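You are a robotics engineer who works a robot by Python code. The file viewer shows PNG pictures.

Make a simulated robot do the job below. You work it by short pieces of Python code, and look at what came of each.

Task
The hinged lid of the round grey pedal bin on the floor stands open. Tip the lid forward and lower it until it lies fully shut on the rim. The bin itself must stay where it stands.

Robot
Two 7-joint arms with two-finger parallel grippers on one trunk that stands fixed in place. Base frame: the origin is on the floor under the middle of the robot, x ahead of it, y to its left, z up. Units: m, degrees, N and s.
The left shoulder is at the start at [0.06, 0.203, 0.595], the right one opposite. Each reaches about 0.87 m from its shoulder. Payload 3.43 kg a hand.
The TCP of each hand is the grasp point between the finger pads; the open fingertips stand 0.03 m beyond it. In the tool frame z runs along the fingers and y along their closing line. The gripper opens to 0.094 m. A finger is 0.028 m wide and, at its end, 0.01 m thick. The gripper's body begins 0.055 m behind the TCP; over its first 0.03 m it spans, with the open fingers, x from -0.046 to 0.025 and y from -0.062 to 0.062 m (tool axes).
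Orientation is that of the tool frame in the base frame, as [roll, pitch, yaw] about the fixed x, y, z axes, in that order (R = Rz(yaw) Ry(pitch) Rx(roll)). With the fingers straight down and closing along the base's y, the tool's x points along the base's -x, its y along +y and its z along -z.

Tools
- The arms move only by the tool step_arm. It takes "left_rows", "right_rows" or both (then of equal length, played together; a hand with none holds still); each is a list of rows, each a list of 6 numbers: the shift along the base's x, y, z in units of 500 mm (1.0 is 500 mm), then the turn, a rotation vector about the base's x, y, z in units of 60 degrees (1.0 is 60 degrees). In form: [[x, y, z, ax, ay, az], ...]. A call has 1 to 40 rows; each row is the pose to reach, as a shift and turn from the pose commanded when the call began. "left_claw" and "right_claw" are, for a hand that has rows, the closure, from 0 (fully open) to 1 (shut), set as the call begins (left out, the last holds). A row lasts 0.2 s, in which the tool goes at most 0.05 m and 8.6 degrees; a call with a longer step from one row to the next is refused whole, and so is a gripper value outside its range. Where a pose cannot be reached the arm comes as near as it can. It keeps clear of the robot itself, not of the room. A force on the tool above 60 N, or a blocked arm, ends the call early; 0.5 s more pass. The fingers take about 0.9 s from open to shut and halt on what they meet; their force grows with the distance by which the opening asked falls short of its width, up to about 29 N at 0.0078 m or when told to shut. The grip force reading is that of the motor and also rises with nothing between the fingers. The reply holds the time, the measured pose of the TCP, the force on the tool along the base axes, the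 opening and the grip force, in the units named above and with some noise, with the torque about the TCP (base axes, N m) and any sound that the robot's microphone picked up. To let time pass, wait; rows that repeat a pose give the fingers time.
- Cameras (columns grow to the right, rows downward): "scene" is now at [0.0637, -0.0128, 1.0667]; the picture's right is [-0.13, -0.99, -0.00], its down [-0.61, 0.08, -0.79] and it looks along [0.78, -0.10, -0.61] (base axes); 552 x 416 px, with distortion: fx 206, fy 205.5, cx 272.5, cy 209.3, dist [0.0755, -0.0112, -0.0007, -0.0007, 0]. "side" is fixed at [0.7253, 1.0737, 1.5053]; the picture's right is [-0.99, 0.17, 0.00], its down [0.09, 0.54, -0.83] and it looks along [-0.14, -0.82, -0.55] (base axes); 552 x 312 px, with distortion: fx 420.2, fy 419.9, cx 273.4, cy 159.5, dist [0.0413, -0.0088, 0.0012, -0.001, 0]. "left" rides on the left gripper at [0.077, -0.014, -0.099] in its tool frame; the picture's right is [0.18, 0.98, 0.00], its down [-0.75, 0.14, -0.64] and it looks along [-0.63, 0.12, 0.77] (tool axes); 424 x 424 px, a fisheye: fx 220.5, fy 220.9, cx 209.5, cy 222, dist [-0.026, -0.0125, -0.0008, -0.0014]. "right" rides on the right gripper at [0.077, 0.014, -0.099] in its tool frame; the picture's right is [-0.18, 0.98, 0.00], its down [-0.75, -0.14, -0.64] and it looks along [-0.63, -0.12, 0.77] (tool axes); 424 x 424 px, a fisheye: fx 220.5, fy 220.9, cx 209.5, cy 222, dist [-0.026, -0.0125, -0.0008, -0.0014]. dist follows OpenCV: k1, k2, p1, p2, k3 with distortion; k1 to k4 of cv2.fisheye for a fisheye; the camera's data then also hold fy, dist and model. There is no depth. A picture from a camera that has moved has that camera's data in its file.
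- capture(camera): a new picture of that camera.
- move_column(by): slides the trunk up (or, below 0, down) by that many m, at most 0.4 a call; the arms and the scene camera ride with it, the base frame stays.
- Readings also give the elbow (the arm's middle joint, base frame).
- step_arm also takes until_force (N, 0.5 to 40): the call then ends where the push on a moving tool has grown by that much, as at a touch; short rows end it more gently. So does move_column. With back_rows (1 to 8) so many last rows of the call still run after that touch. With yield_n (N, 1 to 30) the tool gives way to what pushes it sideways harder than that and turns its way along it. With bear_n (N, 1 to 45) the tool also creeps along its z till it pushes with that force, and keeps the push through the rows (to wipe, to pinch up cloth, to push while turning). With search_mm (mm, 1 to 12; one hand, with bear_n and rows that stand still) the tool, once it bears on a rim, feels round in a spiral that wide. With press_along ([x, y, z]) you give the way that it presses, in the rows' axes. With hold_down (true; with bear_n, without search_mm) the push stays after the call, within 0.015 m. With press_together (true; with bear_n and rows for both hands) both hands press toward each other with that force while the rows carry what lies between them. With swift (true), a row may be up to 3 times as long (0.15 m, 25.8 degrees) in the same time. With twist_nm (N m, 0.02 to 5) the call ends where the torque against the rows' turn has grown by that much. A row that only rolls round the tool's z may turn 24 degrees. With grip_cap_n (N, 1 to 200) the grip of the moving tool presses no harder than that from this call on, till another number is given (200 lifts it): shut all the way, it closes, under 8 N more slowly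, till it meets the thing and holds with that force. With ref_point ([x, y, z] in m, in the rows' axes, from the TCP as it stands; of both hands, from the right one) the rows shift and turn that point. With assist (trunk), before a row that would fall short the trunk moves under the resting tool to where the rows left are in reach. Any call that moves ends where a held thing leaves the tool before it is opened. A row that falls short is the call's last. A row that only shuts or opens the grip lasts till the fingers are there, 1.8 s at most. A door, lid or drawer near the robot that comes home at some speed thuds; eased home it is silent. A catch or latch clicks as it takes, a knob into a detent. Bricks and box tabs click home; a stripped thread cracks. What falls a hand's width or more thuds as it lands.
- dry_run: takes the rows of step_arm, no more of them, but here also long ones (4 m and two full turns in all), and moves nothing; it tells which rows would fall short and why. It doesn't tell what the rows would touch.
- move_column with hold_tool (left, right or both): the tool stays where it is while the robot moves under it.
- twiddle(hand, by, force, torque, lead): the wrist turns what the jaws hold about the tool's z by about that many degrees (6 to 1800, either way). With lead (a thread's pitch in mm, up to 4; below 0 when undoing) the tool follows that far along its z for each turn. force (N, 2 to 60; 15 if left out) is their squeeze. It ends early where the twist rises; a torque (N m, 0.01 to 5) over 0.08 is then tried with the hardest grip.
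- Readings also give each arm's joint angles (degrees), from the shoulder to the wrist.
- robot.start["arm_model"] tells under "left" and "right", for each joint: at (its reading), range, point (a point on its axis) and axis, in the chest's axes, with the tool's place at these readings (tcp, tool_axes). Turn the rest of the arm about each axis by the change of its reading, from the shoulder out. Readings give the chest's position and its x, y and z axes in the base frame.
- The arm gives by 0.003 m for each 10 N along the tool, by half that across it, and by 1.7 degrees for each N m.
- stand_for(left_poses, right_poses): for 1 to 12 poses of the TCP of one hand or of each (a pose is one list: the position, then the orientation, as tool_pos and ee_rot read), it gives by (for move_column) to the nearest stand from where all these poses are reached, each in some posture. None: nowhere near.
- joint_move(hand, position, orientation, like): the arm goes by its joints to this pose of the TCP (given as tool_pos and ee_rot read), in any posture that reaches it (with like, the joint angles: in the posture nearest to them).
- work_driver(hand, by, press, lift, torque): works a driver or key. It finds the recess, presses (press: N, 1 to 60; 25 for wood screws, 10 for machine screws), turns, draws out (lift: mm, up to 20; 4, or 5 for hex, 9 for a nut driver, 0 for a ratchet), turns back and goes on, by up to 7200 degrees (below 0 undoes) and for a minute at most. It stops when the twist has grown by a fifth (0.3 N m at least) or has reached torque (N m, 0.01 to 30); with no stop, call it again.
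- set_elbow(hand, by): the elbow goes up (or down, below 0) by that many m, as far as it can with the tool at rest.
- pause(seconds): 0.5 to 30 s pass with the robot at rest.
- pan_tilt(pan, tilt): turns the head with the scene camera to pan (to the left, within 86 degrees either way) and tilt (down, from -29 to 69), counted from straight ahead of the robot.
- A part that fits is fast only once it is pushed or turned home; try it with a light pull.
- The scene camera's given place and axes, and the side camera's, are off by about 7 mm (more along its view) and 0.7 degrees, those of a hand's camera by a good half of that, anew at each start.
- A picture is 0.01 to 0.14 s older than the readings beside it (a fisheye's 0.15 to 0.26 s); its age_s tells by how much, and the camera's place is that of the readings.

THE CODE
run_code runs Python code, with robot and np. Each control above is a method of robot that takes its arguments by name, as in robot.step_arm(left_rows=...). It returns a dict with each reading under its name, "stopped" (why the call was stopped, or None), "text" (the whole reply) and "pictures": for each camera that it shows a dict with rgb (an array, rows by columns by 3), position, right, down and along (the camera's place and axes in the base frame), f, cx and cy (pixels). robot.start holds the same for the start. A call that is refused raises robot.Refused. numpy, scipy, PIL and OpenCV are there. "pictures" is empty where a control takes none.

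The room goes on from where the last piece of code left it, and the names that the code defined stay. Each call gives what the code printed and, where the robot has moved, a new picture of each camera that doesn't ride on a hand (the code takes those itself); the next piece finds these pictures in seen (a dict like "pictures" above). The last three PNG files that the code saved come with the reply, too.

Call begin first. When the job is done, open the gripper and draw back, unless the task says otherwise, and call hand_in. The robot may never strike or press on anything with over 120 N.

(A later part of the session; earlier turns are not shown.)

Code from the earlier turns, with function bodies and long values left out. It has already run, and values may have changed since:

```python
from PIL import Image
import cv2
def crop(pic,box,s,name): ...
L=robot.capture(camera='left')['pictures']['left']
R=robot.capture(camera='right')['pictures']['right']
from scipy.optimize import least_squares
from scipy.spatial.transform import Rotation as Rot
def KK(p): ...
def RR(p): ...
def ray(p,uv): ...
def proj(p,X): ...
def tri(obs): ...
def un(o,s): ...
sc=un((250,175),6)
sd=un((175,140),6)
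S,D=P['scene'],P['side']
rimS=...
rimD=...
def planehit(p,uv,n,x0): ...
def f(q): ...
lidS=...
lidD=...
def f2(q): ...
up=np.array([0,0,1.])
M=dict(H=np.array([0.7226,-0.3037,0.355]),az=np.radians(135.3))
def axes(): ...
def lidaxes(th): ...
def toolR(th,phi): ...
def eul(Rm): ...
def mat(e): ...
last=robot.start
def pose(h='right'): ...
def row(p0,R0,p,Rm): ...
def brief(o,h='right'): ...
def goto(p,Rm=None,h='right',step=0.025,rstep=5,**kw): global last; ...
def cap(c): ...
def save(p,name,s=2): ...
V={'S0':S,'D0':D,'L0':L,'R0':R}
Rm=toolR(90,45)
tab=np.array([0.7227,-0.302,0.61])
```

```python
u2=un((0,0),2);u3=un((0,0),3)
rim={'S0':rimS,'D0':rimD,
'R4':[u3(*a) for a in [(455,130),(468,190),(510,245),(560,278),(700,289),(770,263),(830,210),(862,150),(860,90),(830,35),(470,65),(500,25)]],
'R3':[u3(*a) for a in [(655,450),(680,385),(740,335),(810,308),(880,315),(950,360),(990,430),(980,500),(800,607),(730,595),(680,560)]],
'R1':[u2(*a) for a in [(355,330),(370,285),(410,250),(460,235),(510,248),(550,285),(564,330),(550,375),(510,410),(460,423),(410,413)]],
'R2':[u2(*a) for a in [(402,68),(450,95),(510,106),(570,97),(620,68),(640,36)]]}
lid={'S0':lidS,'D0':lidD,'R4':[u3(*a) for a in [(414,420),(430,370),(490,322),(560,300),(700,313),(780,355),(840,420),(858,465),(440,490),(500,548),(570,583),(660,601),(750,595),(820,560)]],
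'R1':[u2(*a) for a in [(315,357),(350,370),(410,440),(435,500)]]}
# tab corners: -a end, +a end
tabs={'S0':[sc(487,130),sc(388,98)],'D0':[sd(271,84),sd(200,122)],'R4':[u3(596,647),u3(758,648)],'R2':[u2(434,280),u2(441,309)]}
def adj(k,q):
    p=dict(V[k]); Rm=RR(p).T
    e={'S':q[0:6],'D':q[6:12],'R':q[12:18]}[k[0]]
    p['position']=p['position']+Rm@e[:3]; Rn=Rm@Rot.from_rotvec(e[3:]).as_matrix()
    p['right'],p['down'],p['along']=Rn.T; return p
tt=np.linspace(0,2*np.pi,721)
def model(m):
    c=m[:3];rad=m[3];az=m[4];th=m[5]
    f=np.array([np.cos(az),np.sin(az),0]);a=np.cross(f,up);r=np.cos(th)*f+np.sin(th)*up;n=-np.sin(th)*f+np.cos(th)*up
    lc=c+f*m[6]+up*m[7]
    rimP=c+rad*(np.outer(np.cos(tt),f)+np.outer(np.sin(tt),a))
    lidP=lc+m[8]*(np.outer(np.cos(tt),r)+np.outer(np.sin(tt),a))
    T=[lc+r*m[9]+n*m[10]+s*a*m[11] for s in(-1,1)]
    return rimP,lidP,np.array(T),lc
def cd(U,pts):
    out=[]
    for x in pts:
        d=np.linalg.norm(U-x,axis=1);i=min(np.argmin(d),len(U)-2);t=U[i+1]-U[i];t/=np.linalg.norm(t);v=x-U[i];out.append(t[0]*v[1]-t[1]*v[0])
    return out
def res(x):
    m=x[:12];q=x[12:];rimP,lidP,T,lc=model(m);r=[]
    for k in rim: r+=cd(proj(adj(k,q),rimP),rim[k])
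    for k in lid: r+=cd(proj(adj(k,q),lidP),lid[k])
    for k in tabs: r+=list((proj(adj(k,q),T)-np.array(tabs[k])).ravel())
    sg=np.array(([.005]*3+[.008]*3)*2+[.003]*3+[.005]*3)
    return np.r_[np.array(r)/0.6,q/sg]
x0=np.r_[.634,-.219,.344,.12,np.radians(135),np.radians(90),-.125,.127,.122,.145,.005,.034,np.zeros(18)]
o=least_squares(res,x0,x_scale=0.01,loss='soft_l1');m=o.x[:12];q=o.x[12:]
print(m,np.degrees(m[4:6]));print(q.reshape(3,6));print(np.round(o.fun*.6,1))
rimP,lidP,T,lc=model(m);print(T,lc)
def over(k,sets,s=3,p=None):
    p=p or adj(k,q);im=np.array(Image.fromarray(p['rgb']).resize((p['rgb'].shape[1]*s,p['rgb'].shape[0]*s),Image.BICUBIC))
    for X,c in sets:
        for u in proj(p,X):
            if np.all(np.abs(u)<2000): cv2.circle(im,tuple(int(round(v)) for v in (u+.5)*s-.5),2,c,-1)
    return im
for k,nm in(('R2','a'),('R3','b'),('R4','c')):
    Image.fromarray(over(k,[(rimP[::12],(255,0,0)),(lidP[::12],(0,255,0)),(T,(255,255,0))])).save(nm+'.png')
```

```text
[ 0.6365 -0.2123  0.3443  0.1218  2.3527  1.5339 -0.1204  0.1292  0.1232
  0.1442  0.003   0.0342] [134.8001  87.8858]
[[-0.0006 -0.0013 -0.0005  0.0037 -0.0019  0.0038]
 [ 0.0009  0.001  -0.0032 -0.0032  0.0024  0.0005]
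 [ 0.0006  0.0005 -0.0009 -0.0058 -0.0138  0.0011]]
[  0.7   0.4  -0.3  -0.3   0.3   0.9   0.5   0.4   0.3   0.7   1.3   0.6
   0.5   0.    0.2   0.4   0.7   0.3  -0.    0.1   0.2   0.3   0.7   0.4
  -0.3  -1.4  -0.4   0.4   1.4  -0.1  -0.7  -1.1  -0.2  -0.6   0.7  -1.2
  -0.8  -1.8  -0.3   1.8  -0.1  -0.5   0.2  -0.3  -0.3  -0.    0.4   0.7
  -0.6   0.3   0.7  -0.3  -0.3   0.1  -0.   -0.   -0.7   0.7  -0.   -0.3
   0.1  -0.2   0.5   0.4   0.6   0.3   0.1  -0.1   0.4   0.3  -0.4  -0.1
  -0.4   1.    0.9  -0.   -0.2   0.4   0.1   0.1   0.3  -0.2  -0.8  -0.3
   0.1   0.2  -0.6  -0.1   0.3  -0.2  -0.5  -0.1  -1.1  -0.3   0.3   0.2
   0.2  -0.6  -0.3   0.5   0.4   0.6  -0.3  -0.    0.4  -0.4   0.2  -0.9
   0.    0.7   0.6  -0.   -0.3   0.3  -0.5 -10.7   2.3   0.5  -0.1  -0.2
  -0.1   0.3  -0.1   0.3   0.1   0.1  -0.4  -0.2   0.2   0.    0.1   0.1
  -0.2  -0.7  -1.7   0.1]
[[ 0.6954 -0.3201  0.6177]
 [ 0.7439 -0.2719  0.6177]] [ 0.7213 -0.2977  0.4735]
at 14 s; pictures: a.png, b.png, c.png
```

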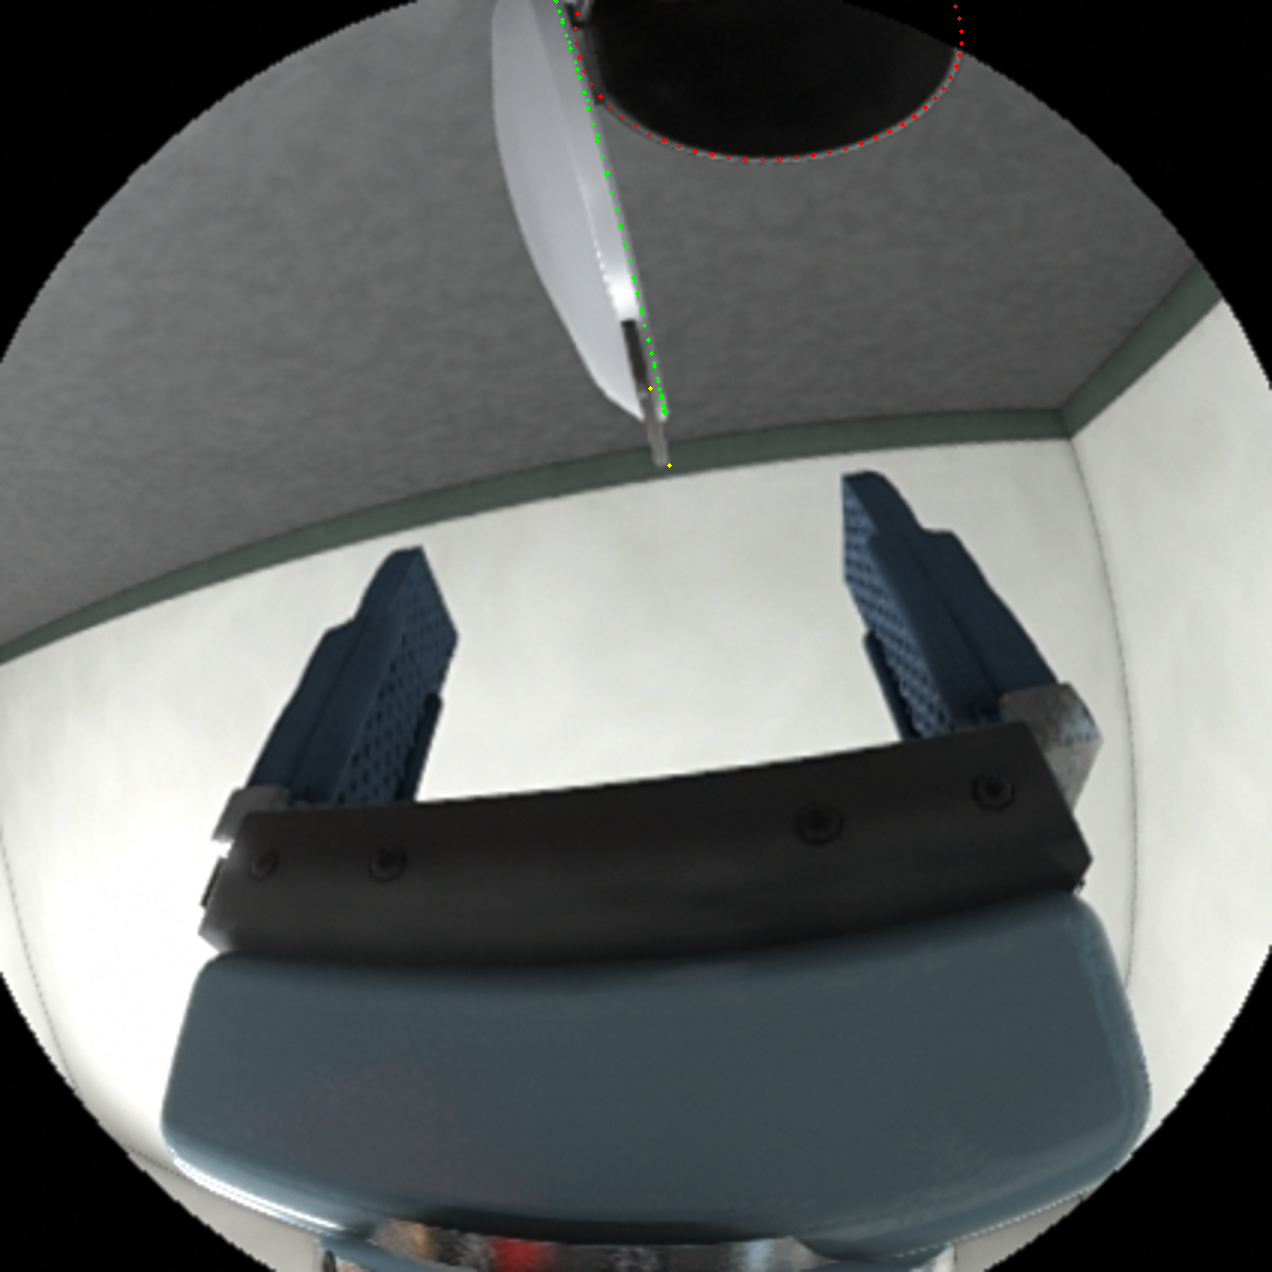

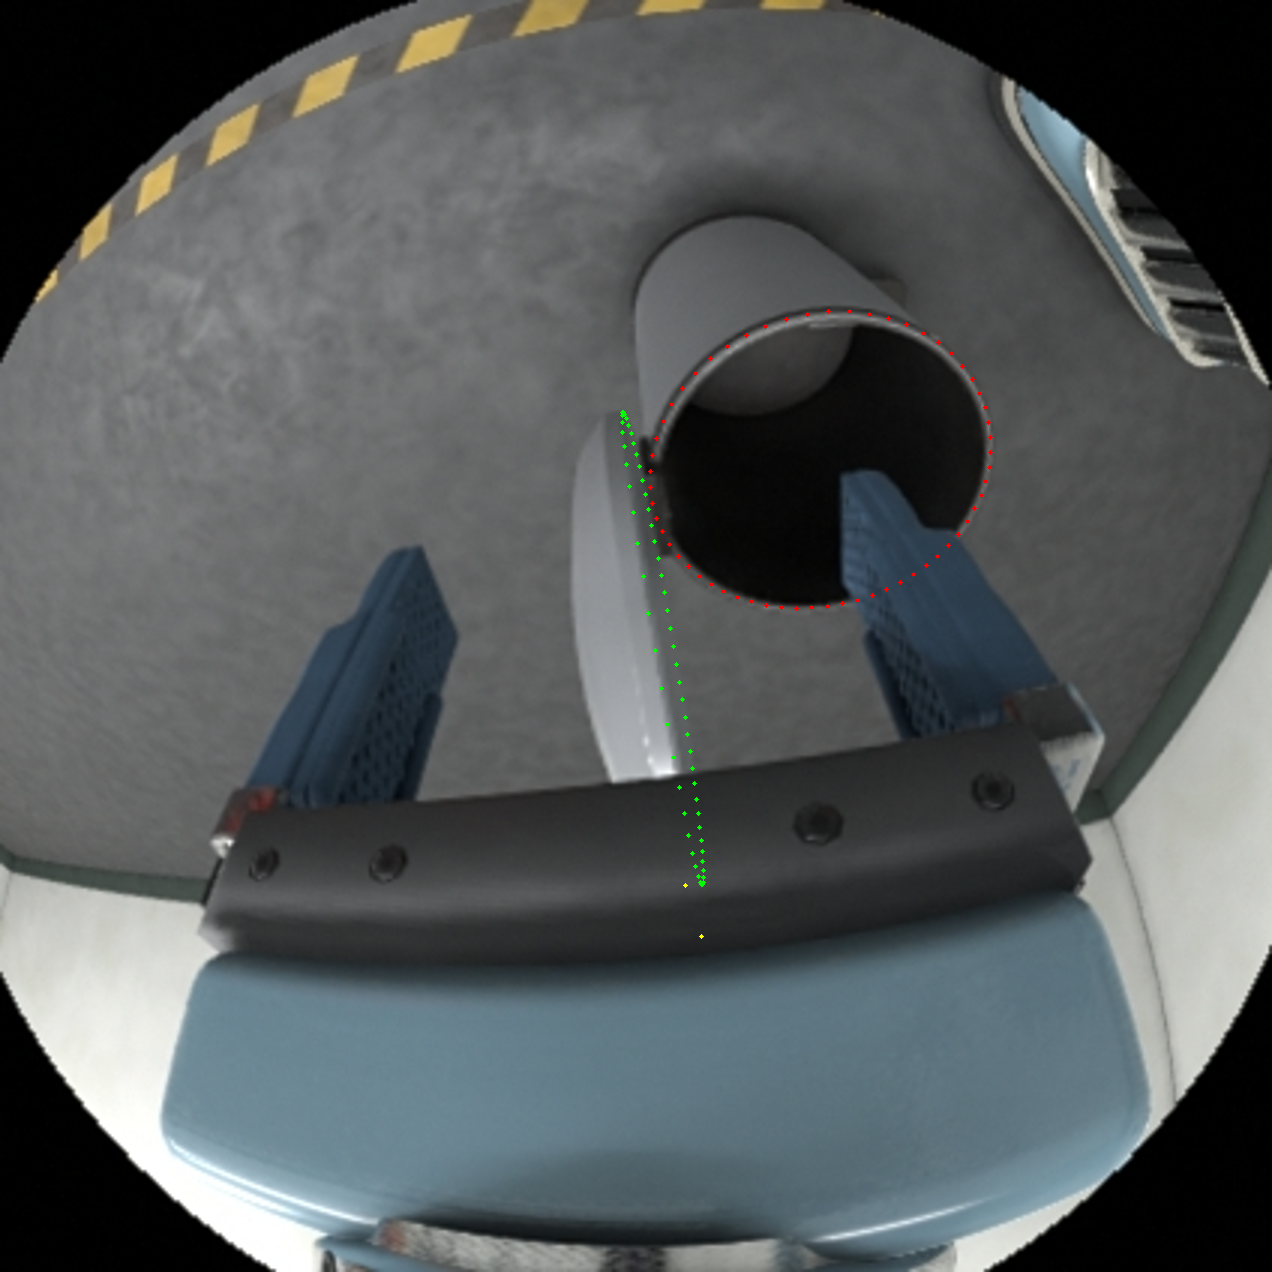

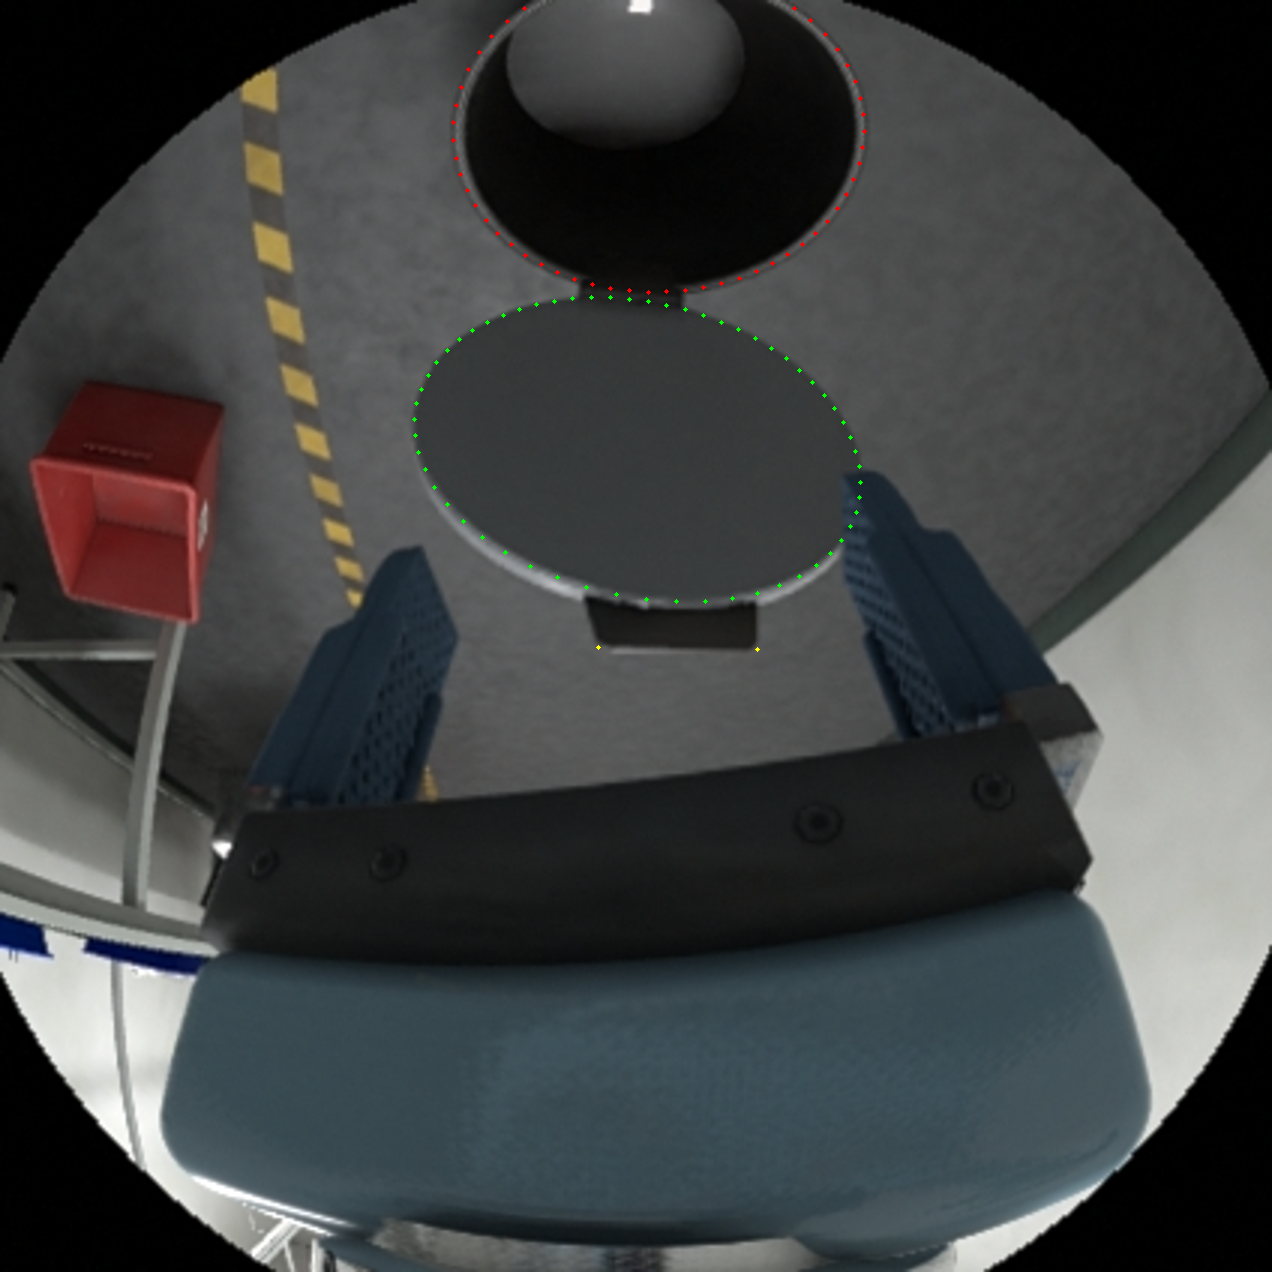

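```python
M['az']=m[4]; f,a=axes(); C=m[:3].copy()
M['H']=C-0.126*f+0.003*up
PHI=45
def gp(th,rad=0.2535,back=0,nn=0.004,aa=-0.003):
    r,n,a=lidaxes(th); Rm=toolR(th,PHI)
    corner=M['H']+r*rad+n*nn+a*aa
    return corner-Rm[:,2]*(0.03+back)-Rm[:,0]*0.014,Rm
def lidmodel(th):
    r,n,a=lidaxes(th); lc=M['H']+r*0.126-0.001*n
    lidP=lc+0.1232*(np.outer(np.cos(tt),r)+np.outer(np.sin(tt),a))
    T=np.array([lc+r*rr+n*0.003+a*s for rr,s in [(0.1442,s) for s in np.linspace(-.034,.034,8)]+[(rr,s) for rr in(.12,.128,.136) for s in(-.034,.034)]])
    return lidP,T
print(lidmodel(87.9)[1][[0,7]],T)
p0,R0=pose()
print(robot.dry_run(right_rows=[row(p0,R0,*gp(88,back=.04))]+[row(p0,R0,*gp(t)) for t in np.linspace(88,-1,30)]+[row(p0,R0,*gp(0,back=.04))])['text'])
p,Rm=gp(88,back=0.08)
goto(p+[0,0,0.02],Rm,right_claw=0.65)
goto(*gp(88,back=0.035),step=0.012)
last=robot.pause(seconds=0.6);brief(last)
def fingers():
    p,Rm=pose();w=last['right_gripper_width']/2
    return np.array([p+Rm@np.array([x,y,0.03]) for x in(-.014,.014) for y in(-w,w)])
def look(key,th,name='a.png'):
    V[key]=cap('right');lp,tb=lidmodel(th)
    raw=over(key,[]);ov=over(key,[(lp[::12],(0,255,0)),(tb,(255,255,0)),(fingers(),(255,0,255)),(rimP[::12],(255,0,0))])
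    Image.fromarray(np.hstack([raw[:900,250:1050],ov[:900,250:1050]])).save(name)
look('R5',87.9)
```

```text
[[ 0.6956 -0.32    0.6174]
 [ 0.7439 -0.2721  0.6174]] [[ 0.6954 -0.3201  0.6177]
 [ 0.7439 -0.2719  0.6177]]
every row is in reach
stop None t 18.5 pos [0.6713, -0.3445, 0.7094] rot [-177.1, 45.1, -133.4] F [0.4, 0.0, 0.2] M [-0.06, 0.01, 0.0] w 0.033 g 0.2 q [30.7, 32.4, 29.5, 57.4, 1.7, 63.4, -61.1] elb [0.2519, -0.3834, 0.8177]
stop None t 20.2 pos [0.6899, -0.325, 0.6589] rot [-177.4, 45.1, -132.8] F [0.9, 0.2, 0.1] M [-0.05, 0.02, 0.01] w 0.033 g 0.0 q [29.9, 36.2, 29.0, 61.0, 1.1, 56.8, -62.4] elb [0.2689, -0.3847, 0.8059]
stop None t 20.8 pos [0.6898, -0.3251, 0.659] rot [-177.3, 45.1, -132.8] F [0.3, 0.3, 0.8] M [0.0, -0.02, -0.01] w 0.033 g 0.0 q [29.9, 36.1, 29.0, 61.0, 1.1, 56.8, -62.4] elb [0.2689, -0.3847, 0.8059]
at 21 s; pictures: scene, side, a.png
```

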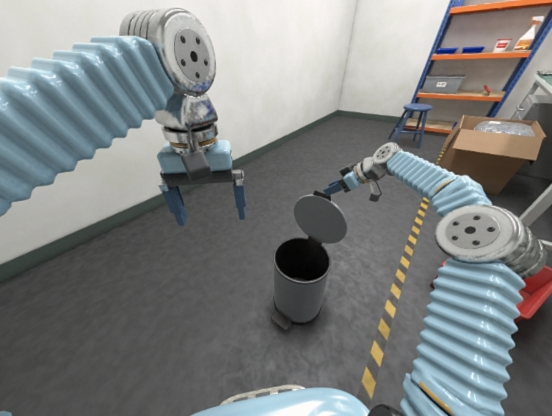

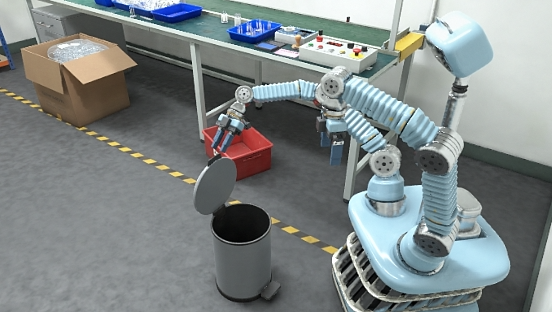

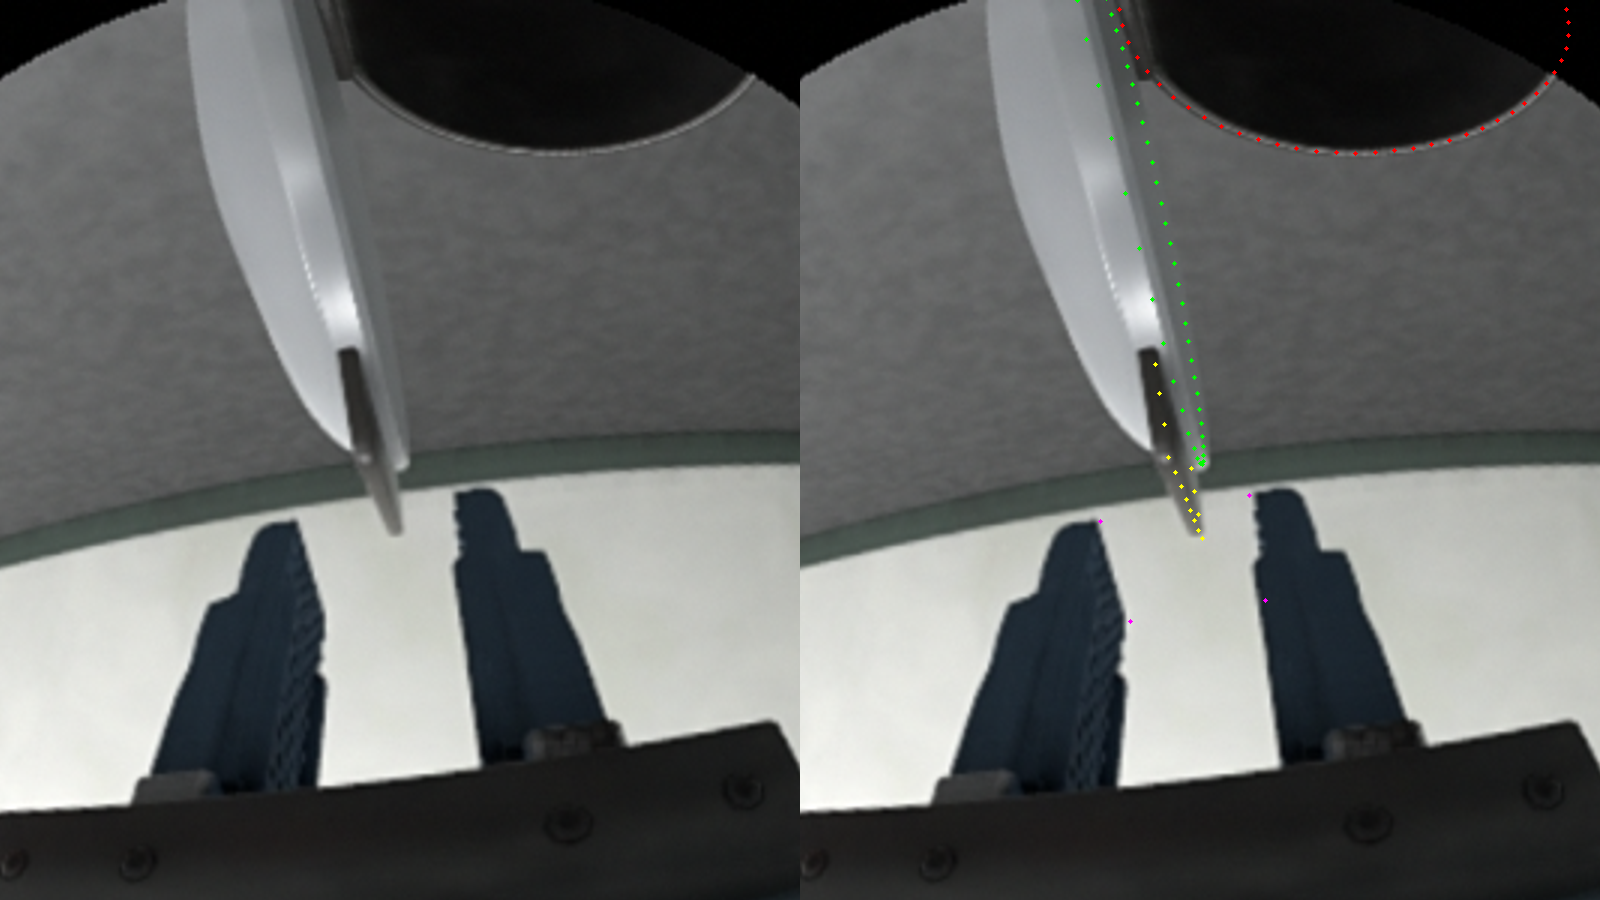

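```python
goto(*gp(88,nn=0.0048),step=0.005,until_force=4)
p,Rm=pose()
last=robot.step_arm(right_rows=[[0]*6]*4,right_claw=1-0.016/0.094);brief(last)
look('R6',87.9,'a.png')
last=robot.step_arm(right_rows=[[0]*6]*4,right_claw=1-0.009/0.094);brief(last)
last=robot.pause(seconds=0.6);brief(last)
look('R7',87.9,'b.png')
crop(cap('side'),(175,110,305,312),5,'c.png')
```

```text
stop None t 22.8 pos [0.7112, -0.3072, 0.6304] rot [-177.3, 45.1, -133.6] F [0.0, 0.8, 0.5] M [0.0, -0.04, 0.03] w 0.033 g 0.1 q [27.4, 40.1, 27.9, 59.9, -0.3, 53.4, -61.3] elb [0.285, -0.377, 0.7895]
stop None t 23.9 pos [0.7118, -0.3074, 0.6301] rot [-177.1, 44.7, -133.3] F [-0.4, 0.7, 1.0] M [0.02, -0.01, 0.0] w 0.0158 g 0.0 q [27.0, 40.0, 27.6, 59.9, -0.6, 53.4, -61.0] elb [0.2856, -0.3761, 0.7894]
stop None t 25.1 pos [0.7129, -0.3066, 0.6309] rot [-177.2, 44.7, -133.4] F [0.1, -0.4, -1.5] M [-0.01, -0.01, -0.01] w 0.0098 g 0.0 q [26.9, 40.2, 27.5, 59.6, -0.7, 53.6, -61.0] elb [0.2863, -0.3743, 0.7887]
stop None t 25.7 pos [0.7128, -0.3067, 0.6309] rot [-177.2, 44.7, -133.4] F [-0.5, 0.0, 0.3] M [-0.04, 0.0, -0.03] w 0.0098 g 0.2 q [26.9, 40.2, 27.5, 59.6, -0.7, 53.6, -61.0] elb [0.2863, -0.3743, 0.7887]
at 26 s; pictures: scene, side, a.png, b.png, c.png
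```

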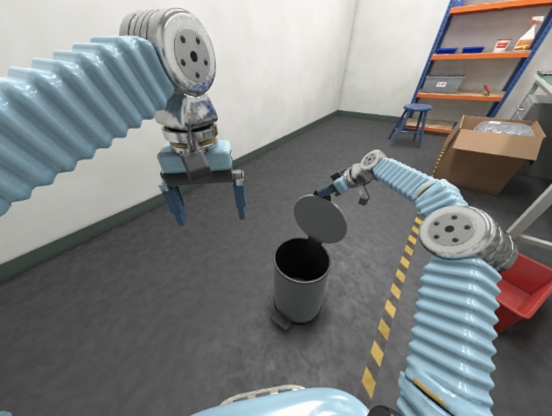

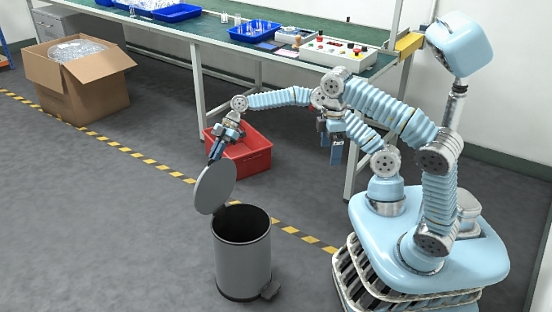

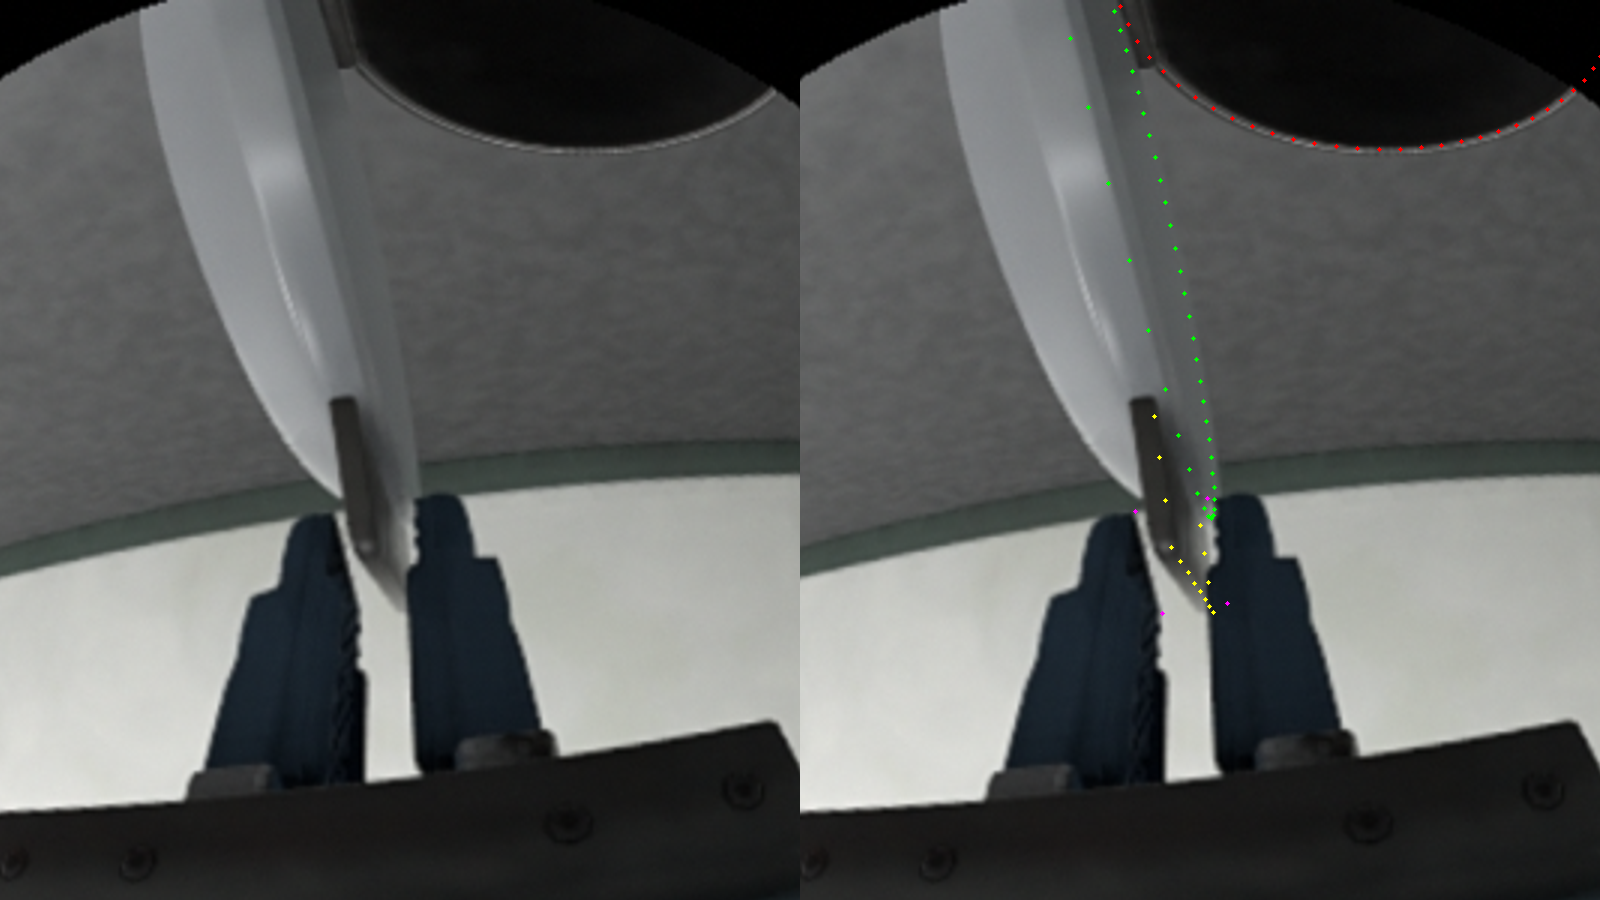

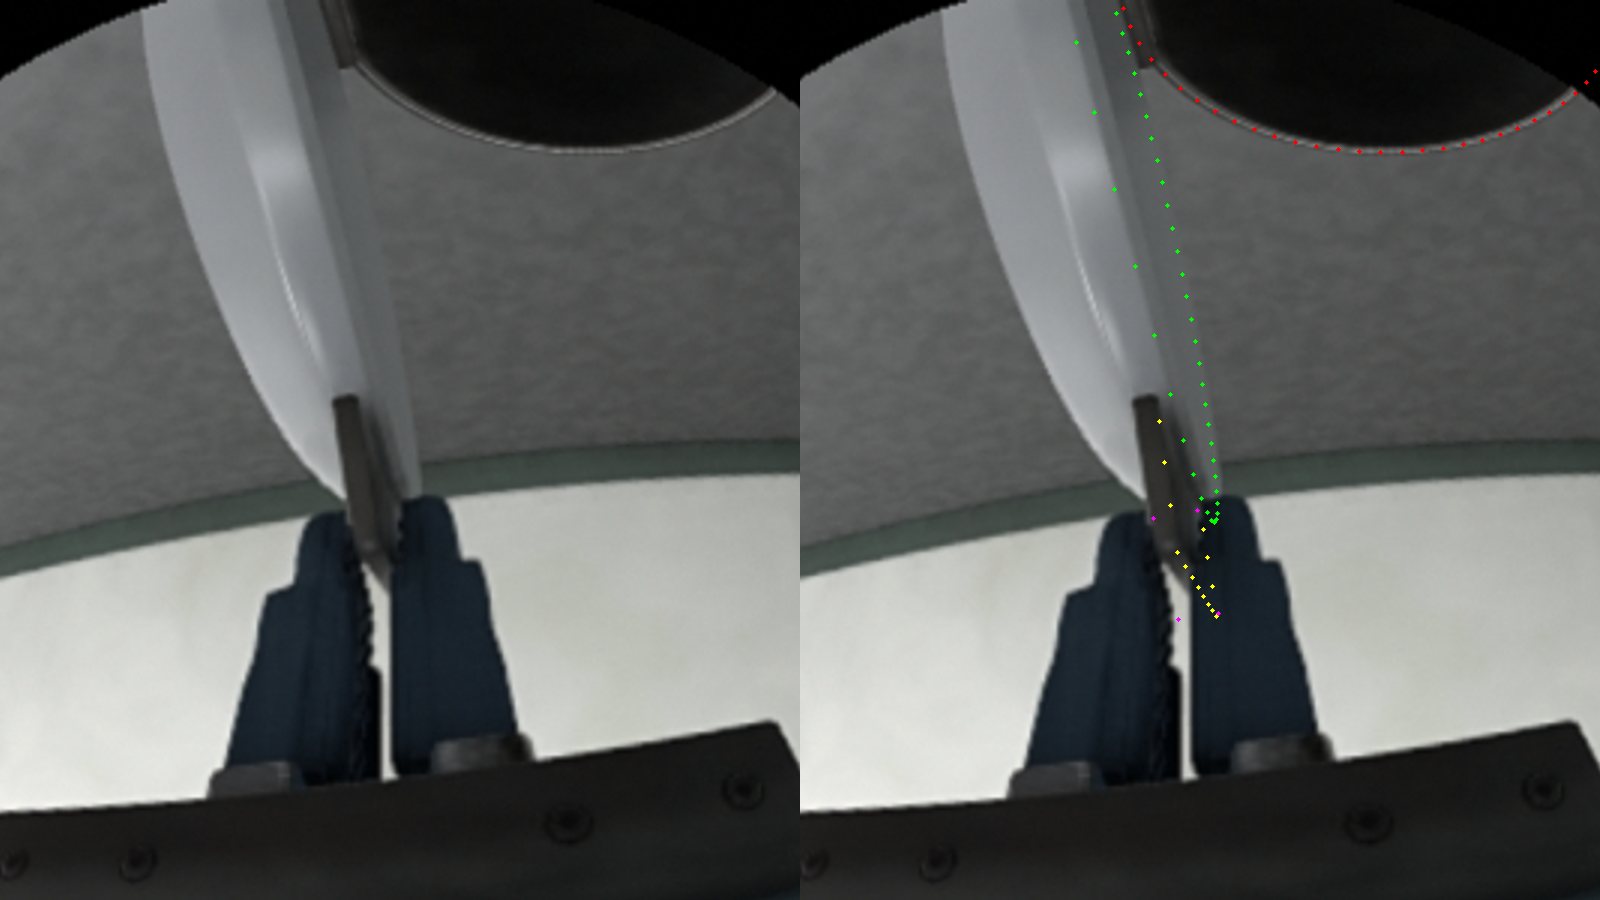

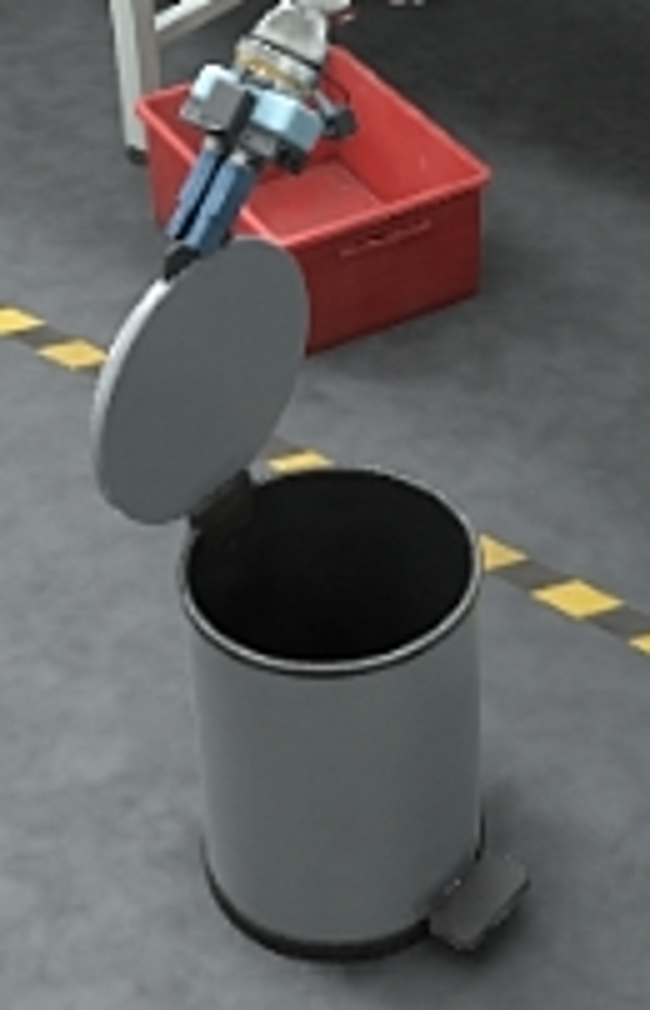

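```python
def state():
    p,Rm=pose();c=p+Rm@np.array([.014,0,.03])-M['H'];f,a=axes()
    print('corner th %.1f rad %.4f a %.4f z %.4f'%(np.degrees(np.arctan2(c[2],c@f)),np.hypot(c[2],c@f),c@a,c[2]+M['H'][2]))
def arc(t0,t1,d=1.0,uf=5,**kw):
    global last
    p0,R0=pose();n=int(np.ceil(abs(t1-t0)/d))
    rows=[row(p0,R0,*gp(t,nn=0.0048,**kw)) for t in np.linspace(t0,t1,n+1)[1:]]
    last=robot.step_arm(right_rows=rows,until_force=uf);brief(last)
    last=robot.pause(seconds=0.8);brief(last);state()
state()
arc(88,68)
look('R8',68,'a.png')
crop(cap('side'),(175,110,305,312),5,'c.png')
```

```text
corner th 89.1 rad 0.2524 a -0.0012 z 0.5998
stop None t 30.2 pos [0.6432, -0.2407, 0.6145] rot [-150.4, 41.1, -114.7] F [-0.4, 0.2, 0.5] M [0.0, 0.02, 0.04] w 0.0103 g 0.2 q [26.0, 21.6, 26.1, 100.7, -6.2, 16.4, -62.2] elb [0.208, -0.3572, 0.8679]
stop None t 31.0 pos [0.6432, -0.2407, 0.6145] rot [-150.5, 41.1, -114.7] F [-0.5, 1.3, -0.4] M [-0.02, 0.03, -0.01] w 0.0103 g 0.1 q [26.0, 21.6, 26.2, 100.7, -6.2, 16.5, -62.2] elb [0.208, -0.3572, 0.8679]
corner th 69.4 rad 0.2546 a -0.0039 z 0.5856
at 31 s; pictures: scene, side, a.png, c.png
```

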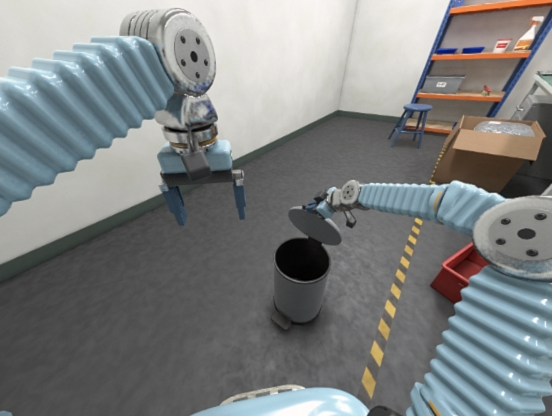

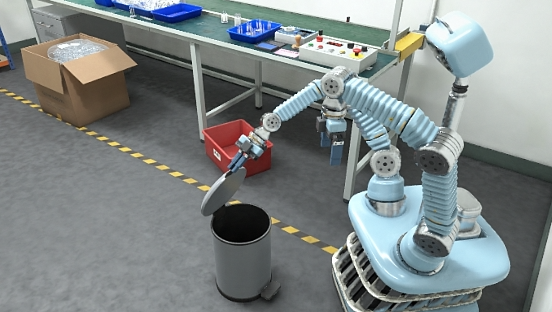

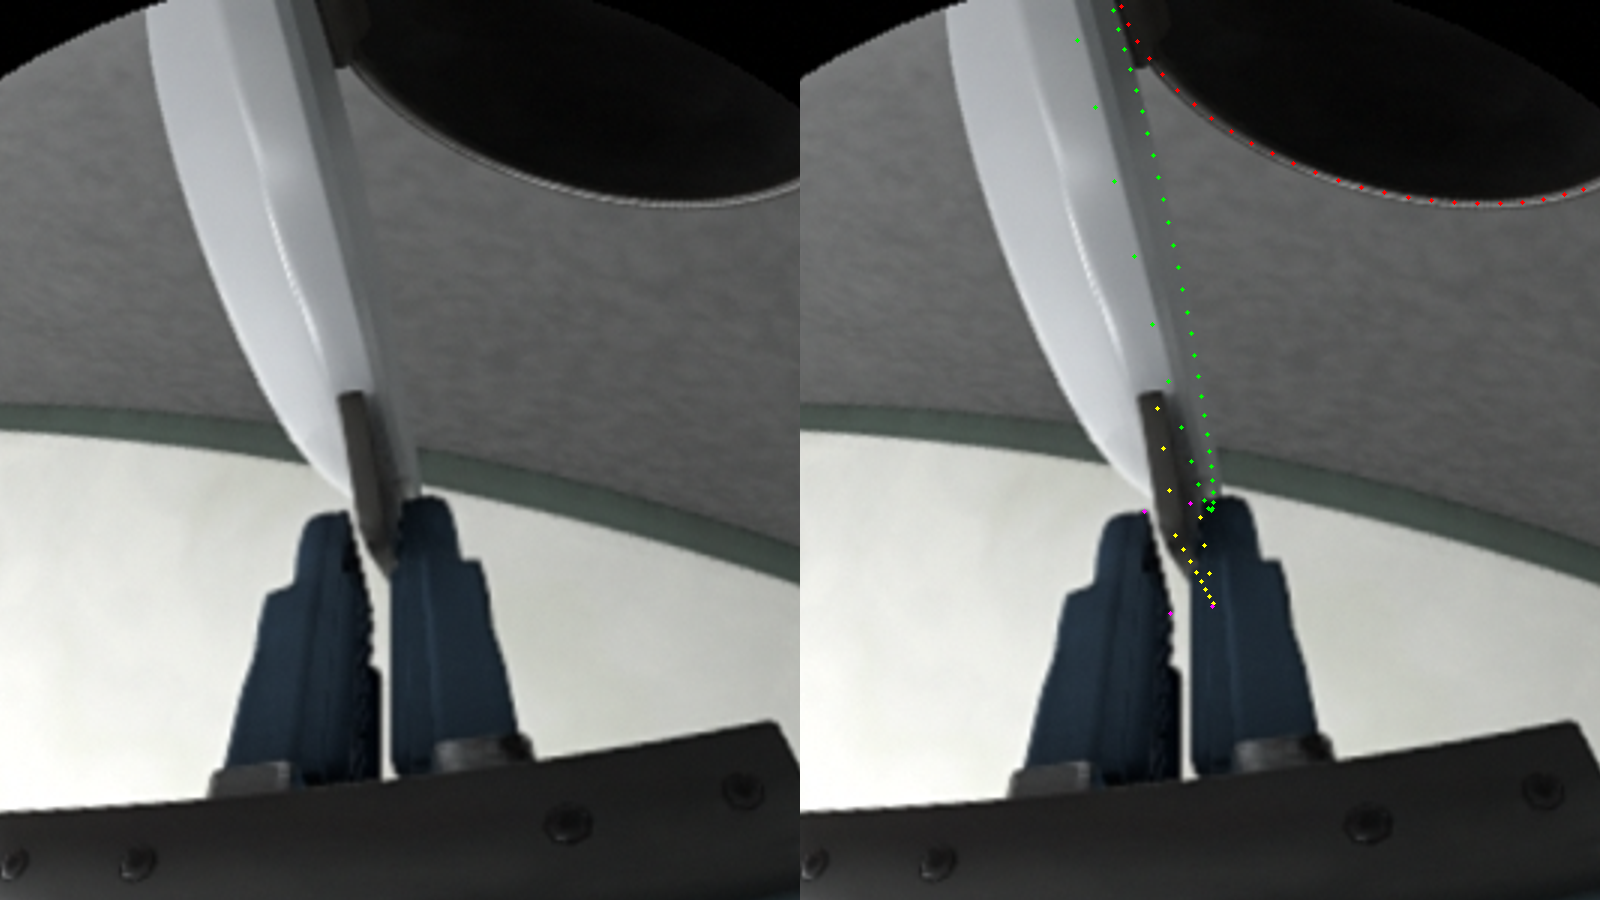

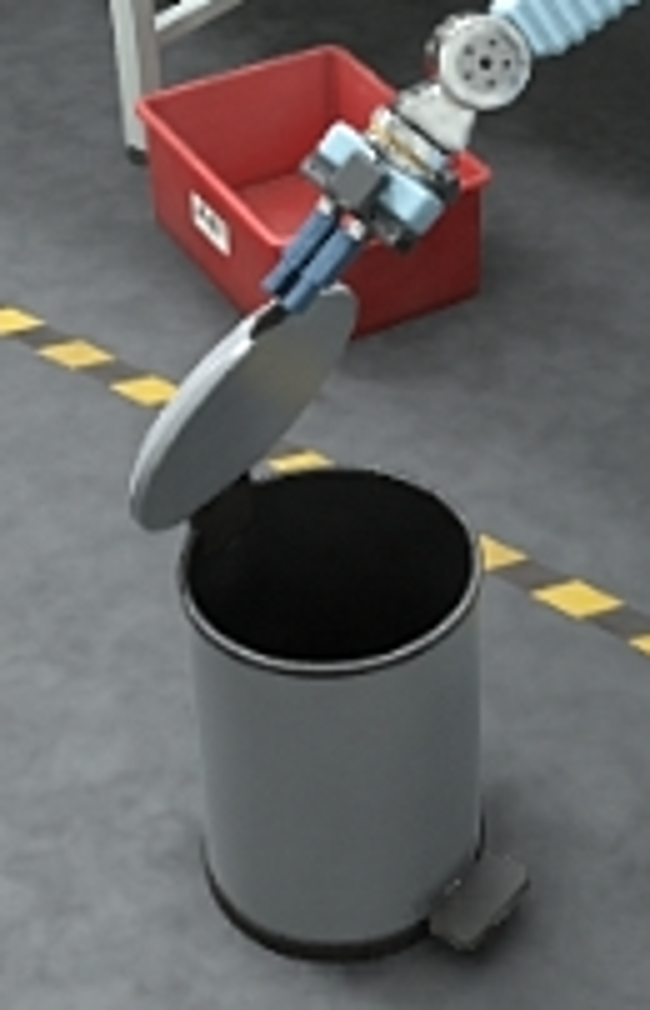

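```python
p0,R0=pose()
t=robot.dry_run(right_rows=[row(p0,R0,*gp(t,nn=.0048)) for t in np.linspace(66,-1,36)])['text'];print(t)
if 'every row is in reach' in t:
    arc(68,54)
    look('R9',54,'a.png')
    if abs(np.array(last['right_ft_force'])).max()<4:
        arc(54,40)
        look('R10',40,'b.png')
crop(cap('side'),(175,110,325,312),5,'c.png')
```

```text
every row is in reach
stop None t 34.6 pos [0.6, -0.1936, 0.5785] rot [-134.1, 34.8, -104.7] F [-0.6, 1.0, -0.5] M [0.0, 0.0, 0.01] w 0.0103 g 0.3 q [-9.6, 17.1, -10.1, 120.8, -7.7, -10.6, -60.6] elb [0.1935, -0.2951, 0.9015]
stop None t 35.4 pos [0.6, -0.1935, 0.5785] rot [-134.1, 34.6, -104.7] F [0.1, 0.8, -0.9] M [0.02, 0.02, 0.03] w 0.0103 g 0.0 q [-9.6, 17.1, -10.1, 120.8, -7.7, -10.6, -60.6] elb [0.1935, -0.2951, 0.9015]
corner th 54.6 rad 0.2529 a -0.0015 z 0.5534
stop None t 39.3 pos [0.5625, -0.1617, 0.5336] rot [-120.8, 27.3, -97.7] F [-1.5, 1.1, -0.7] M [0.0, 0.02, 0.02] w 0.0104 g 0.6 q [-22.8, 23.6, -20.0, 134.5, 4.3, -38.4, -74.6] elb [0.2216, -0.2563, 0.8955]
stop None t 40.1 pos [0.5624, -0.1616, 0.5334] rot [-120.9, 27.3, -97.7] F [-1.1, 1.5, 0.9] M [0.0, 0.02, 0.02] w 0.0104 g 0.1 q [-22.8, 23.7, -20.0, 134.5, 4.2, -38.4, -74.6] elb [0.2216, -0.2563, 0.8955]
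corner th 41.1 rad 0.2526 a -0.0055 z 0.5133
at 40 s; pictures: scene, side, a.png, b.png, c.png
```

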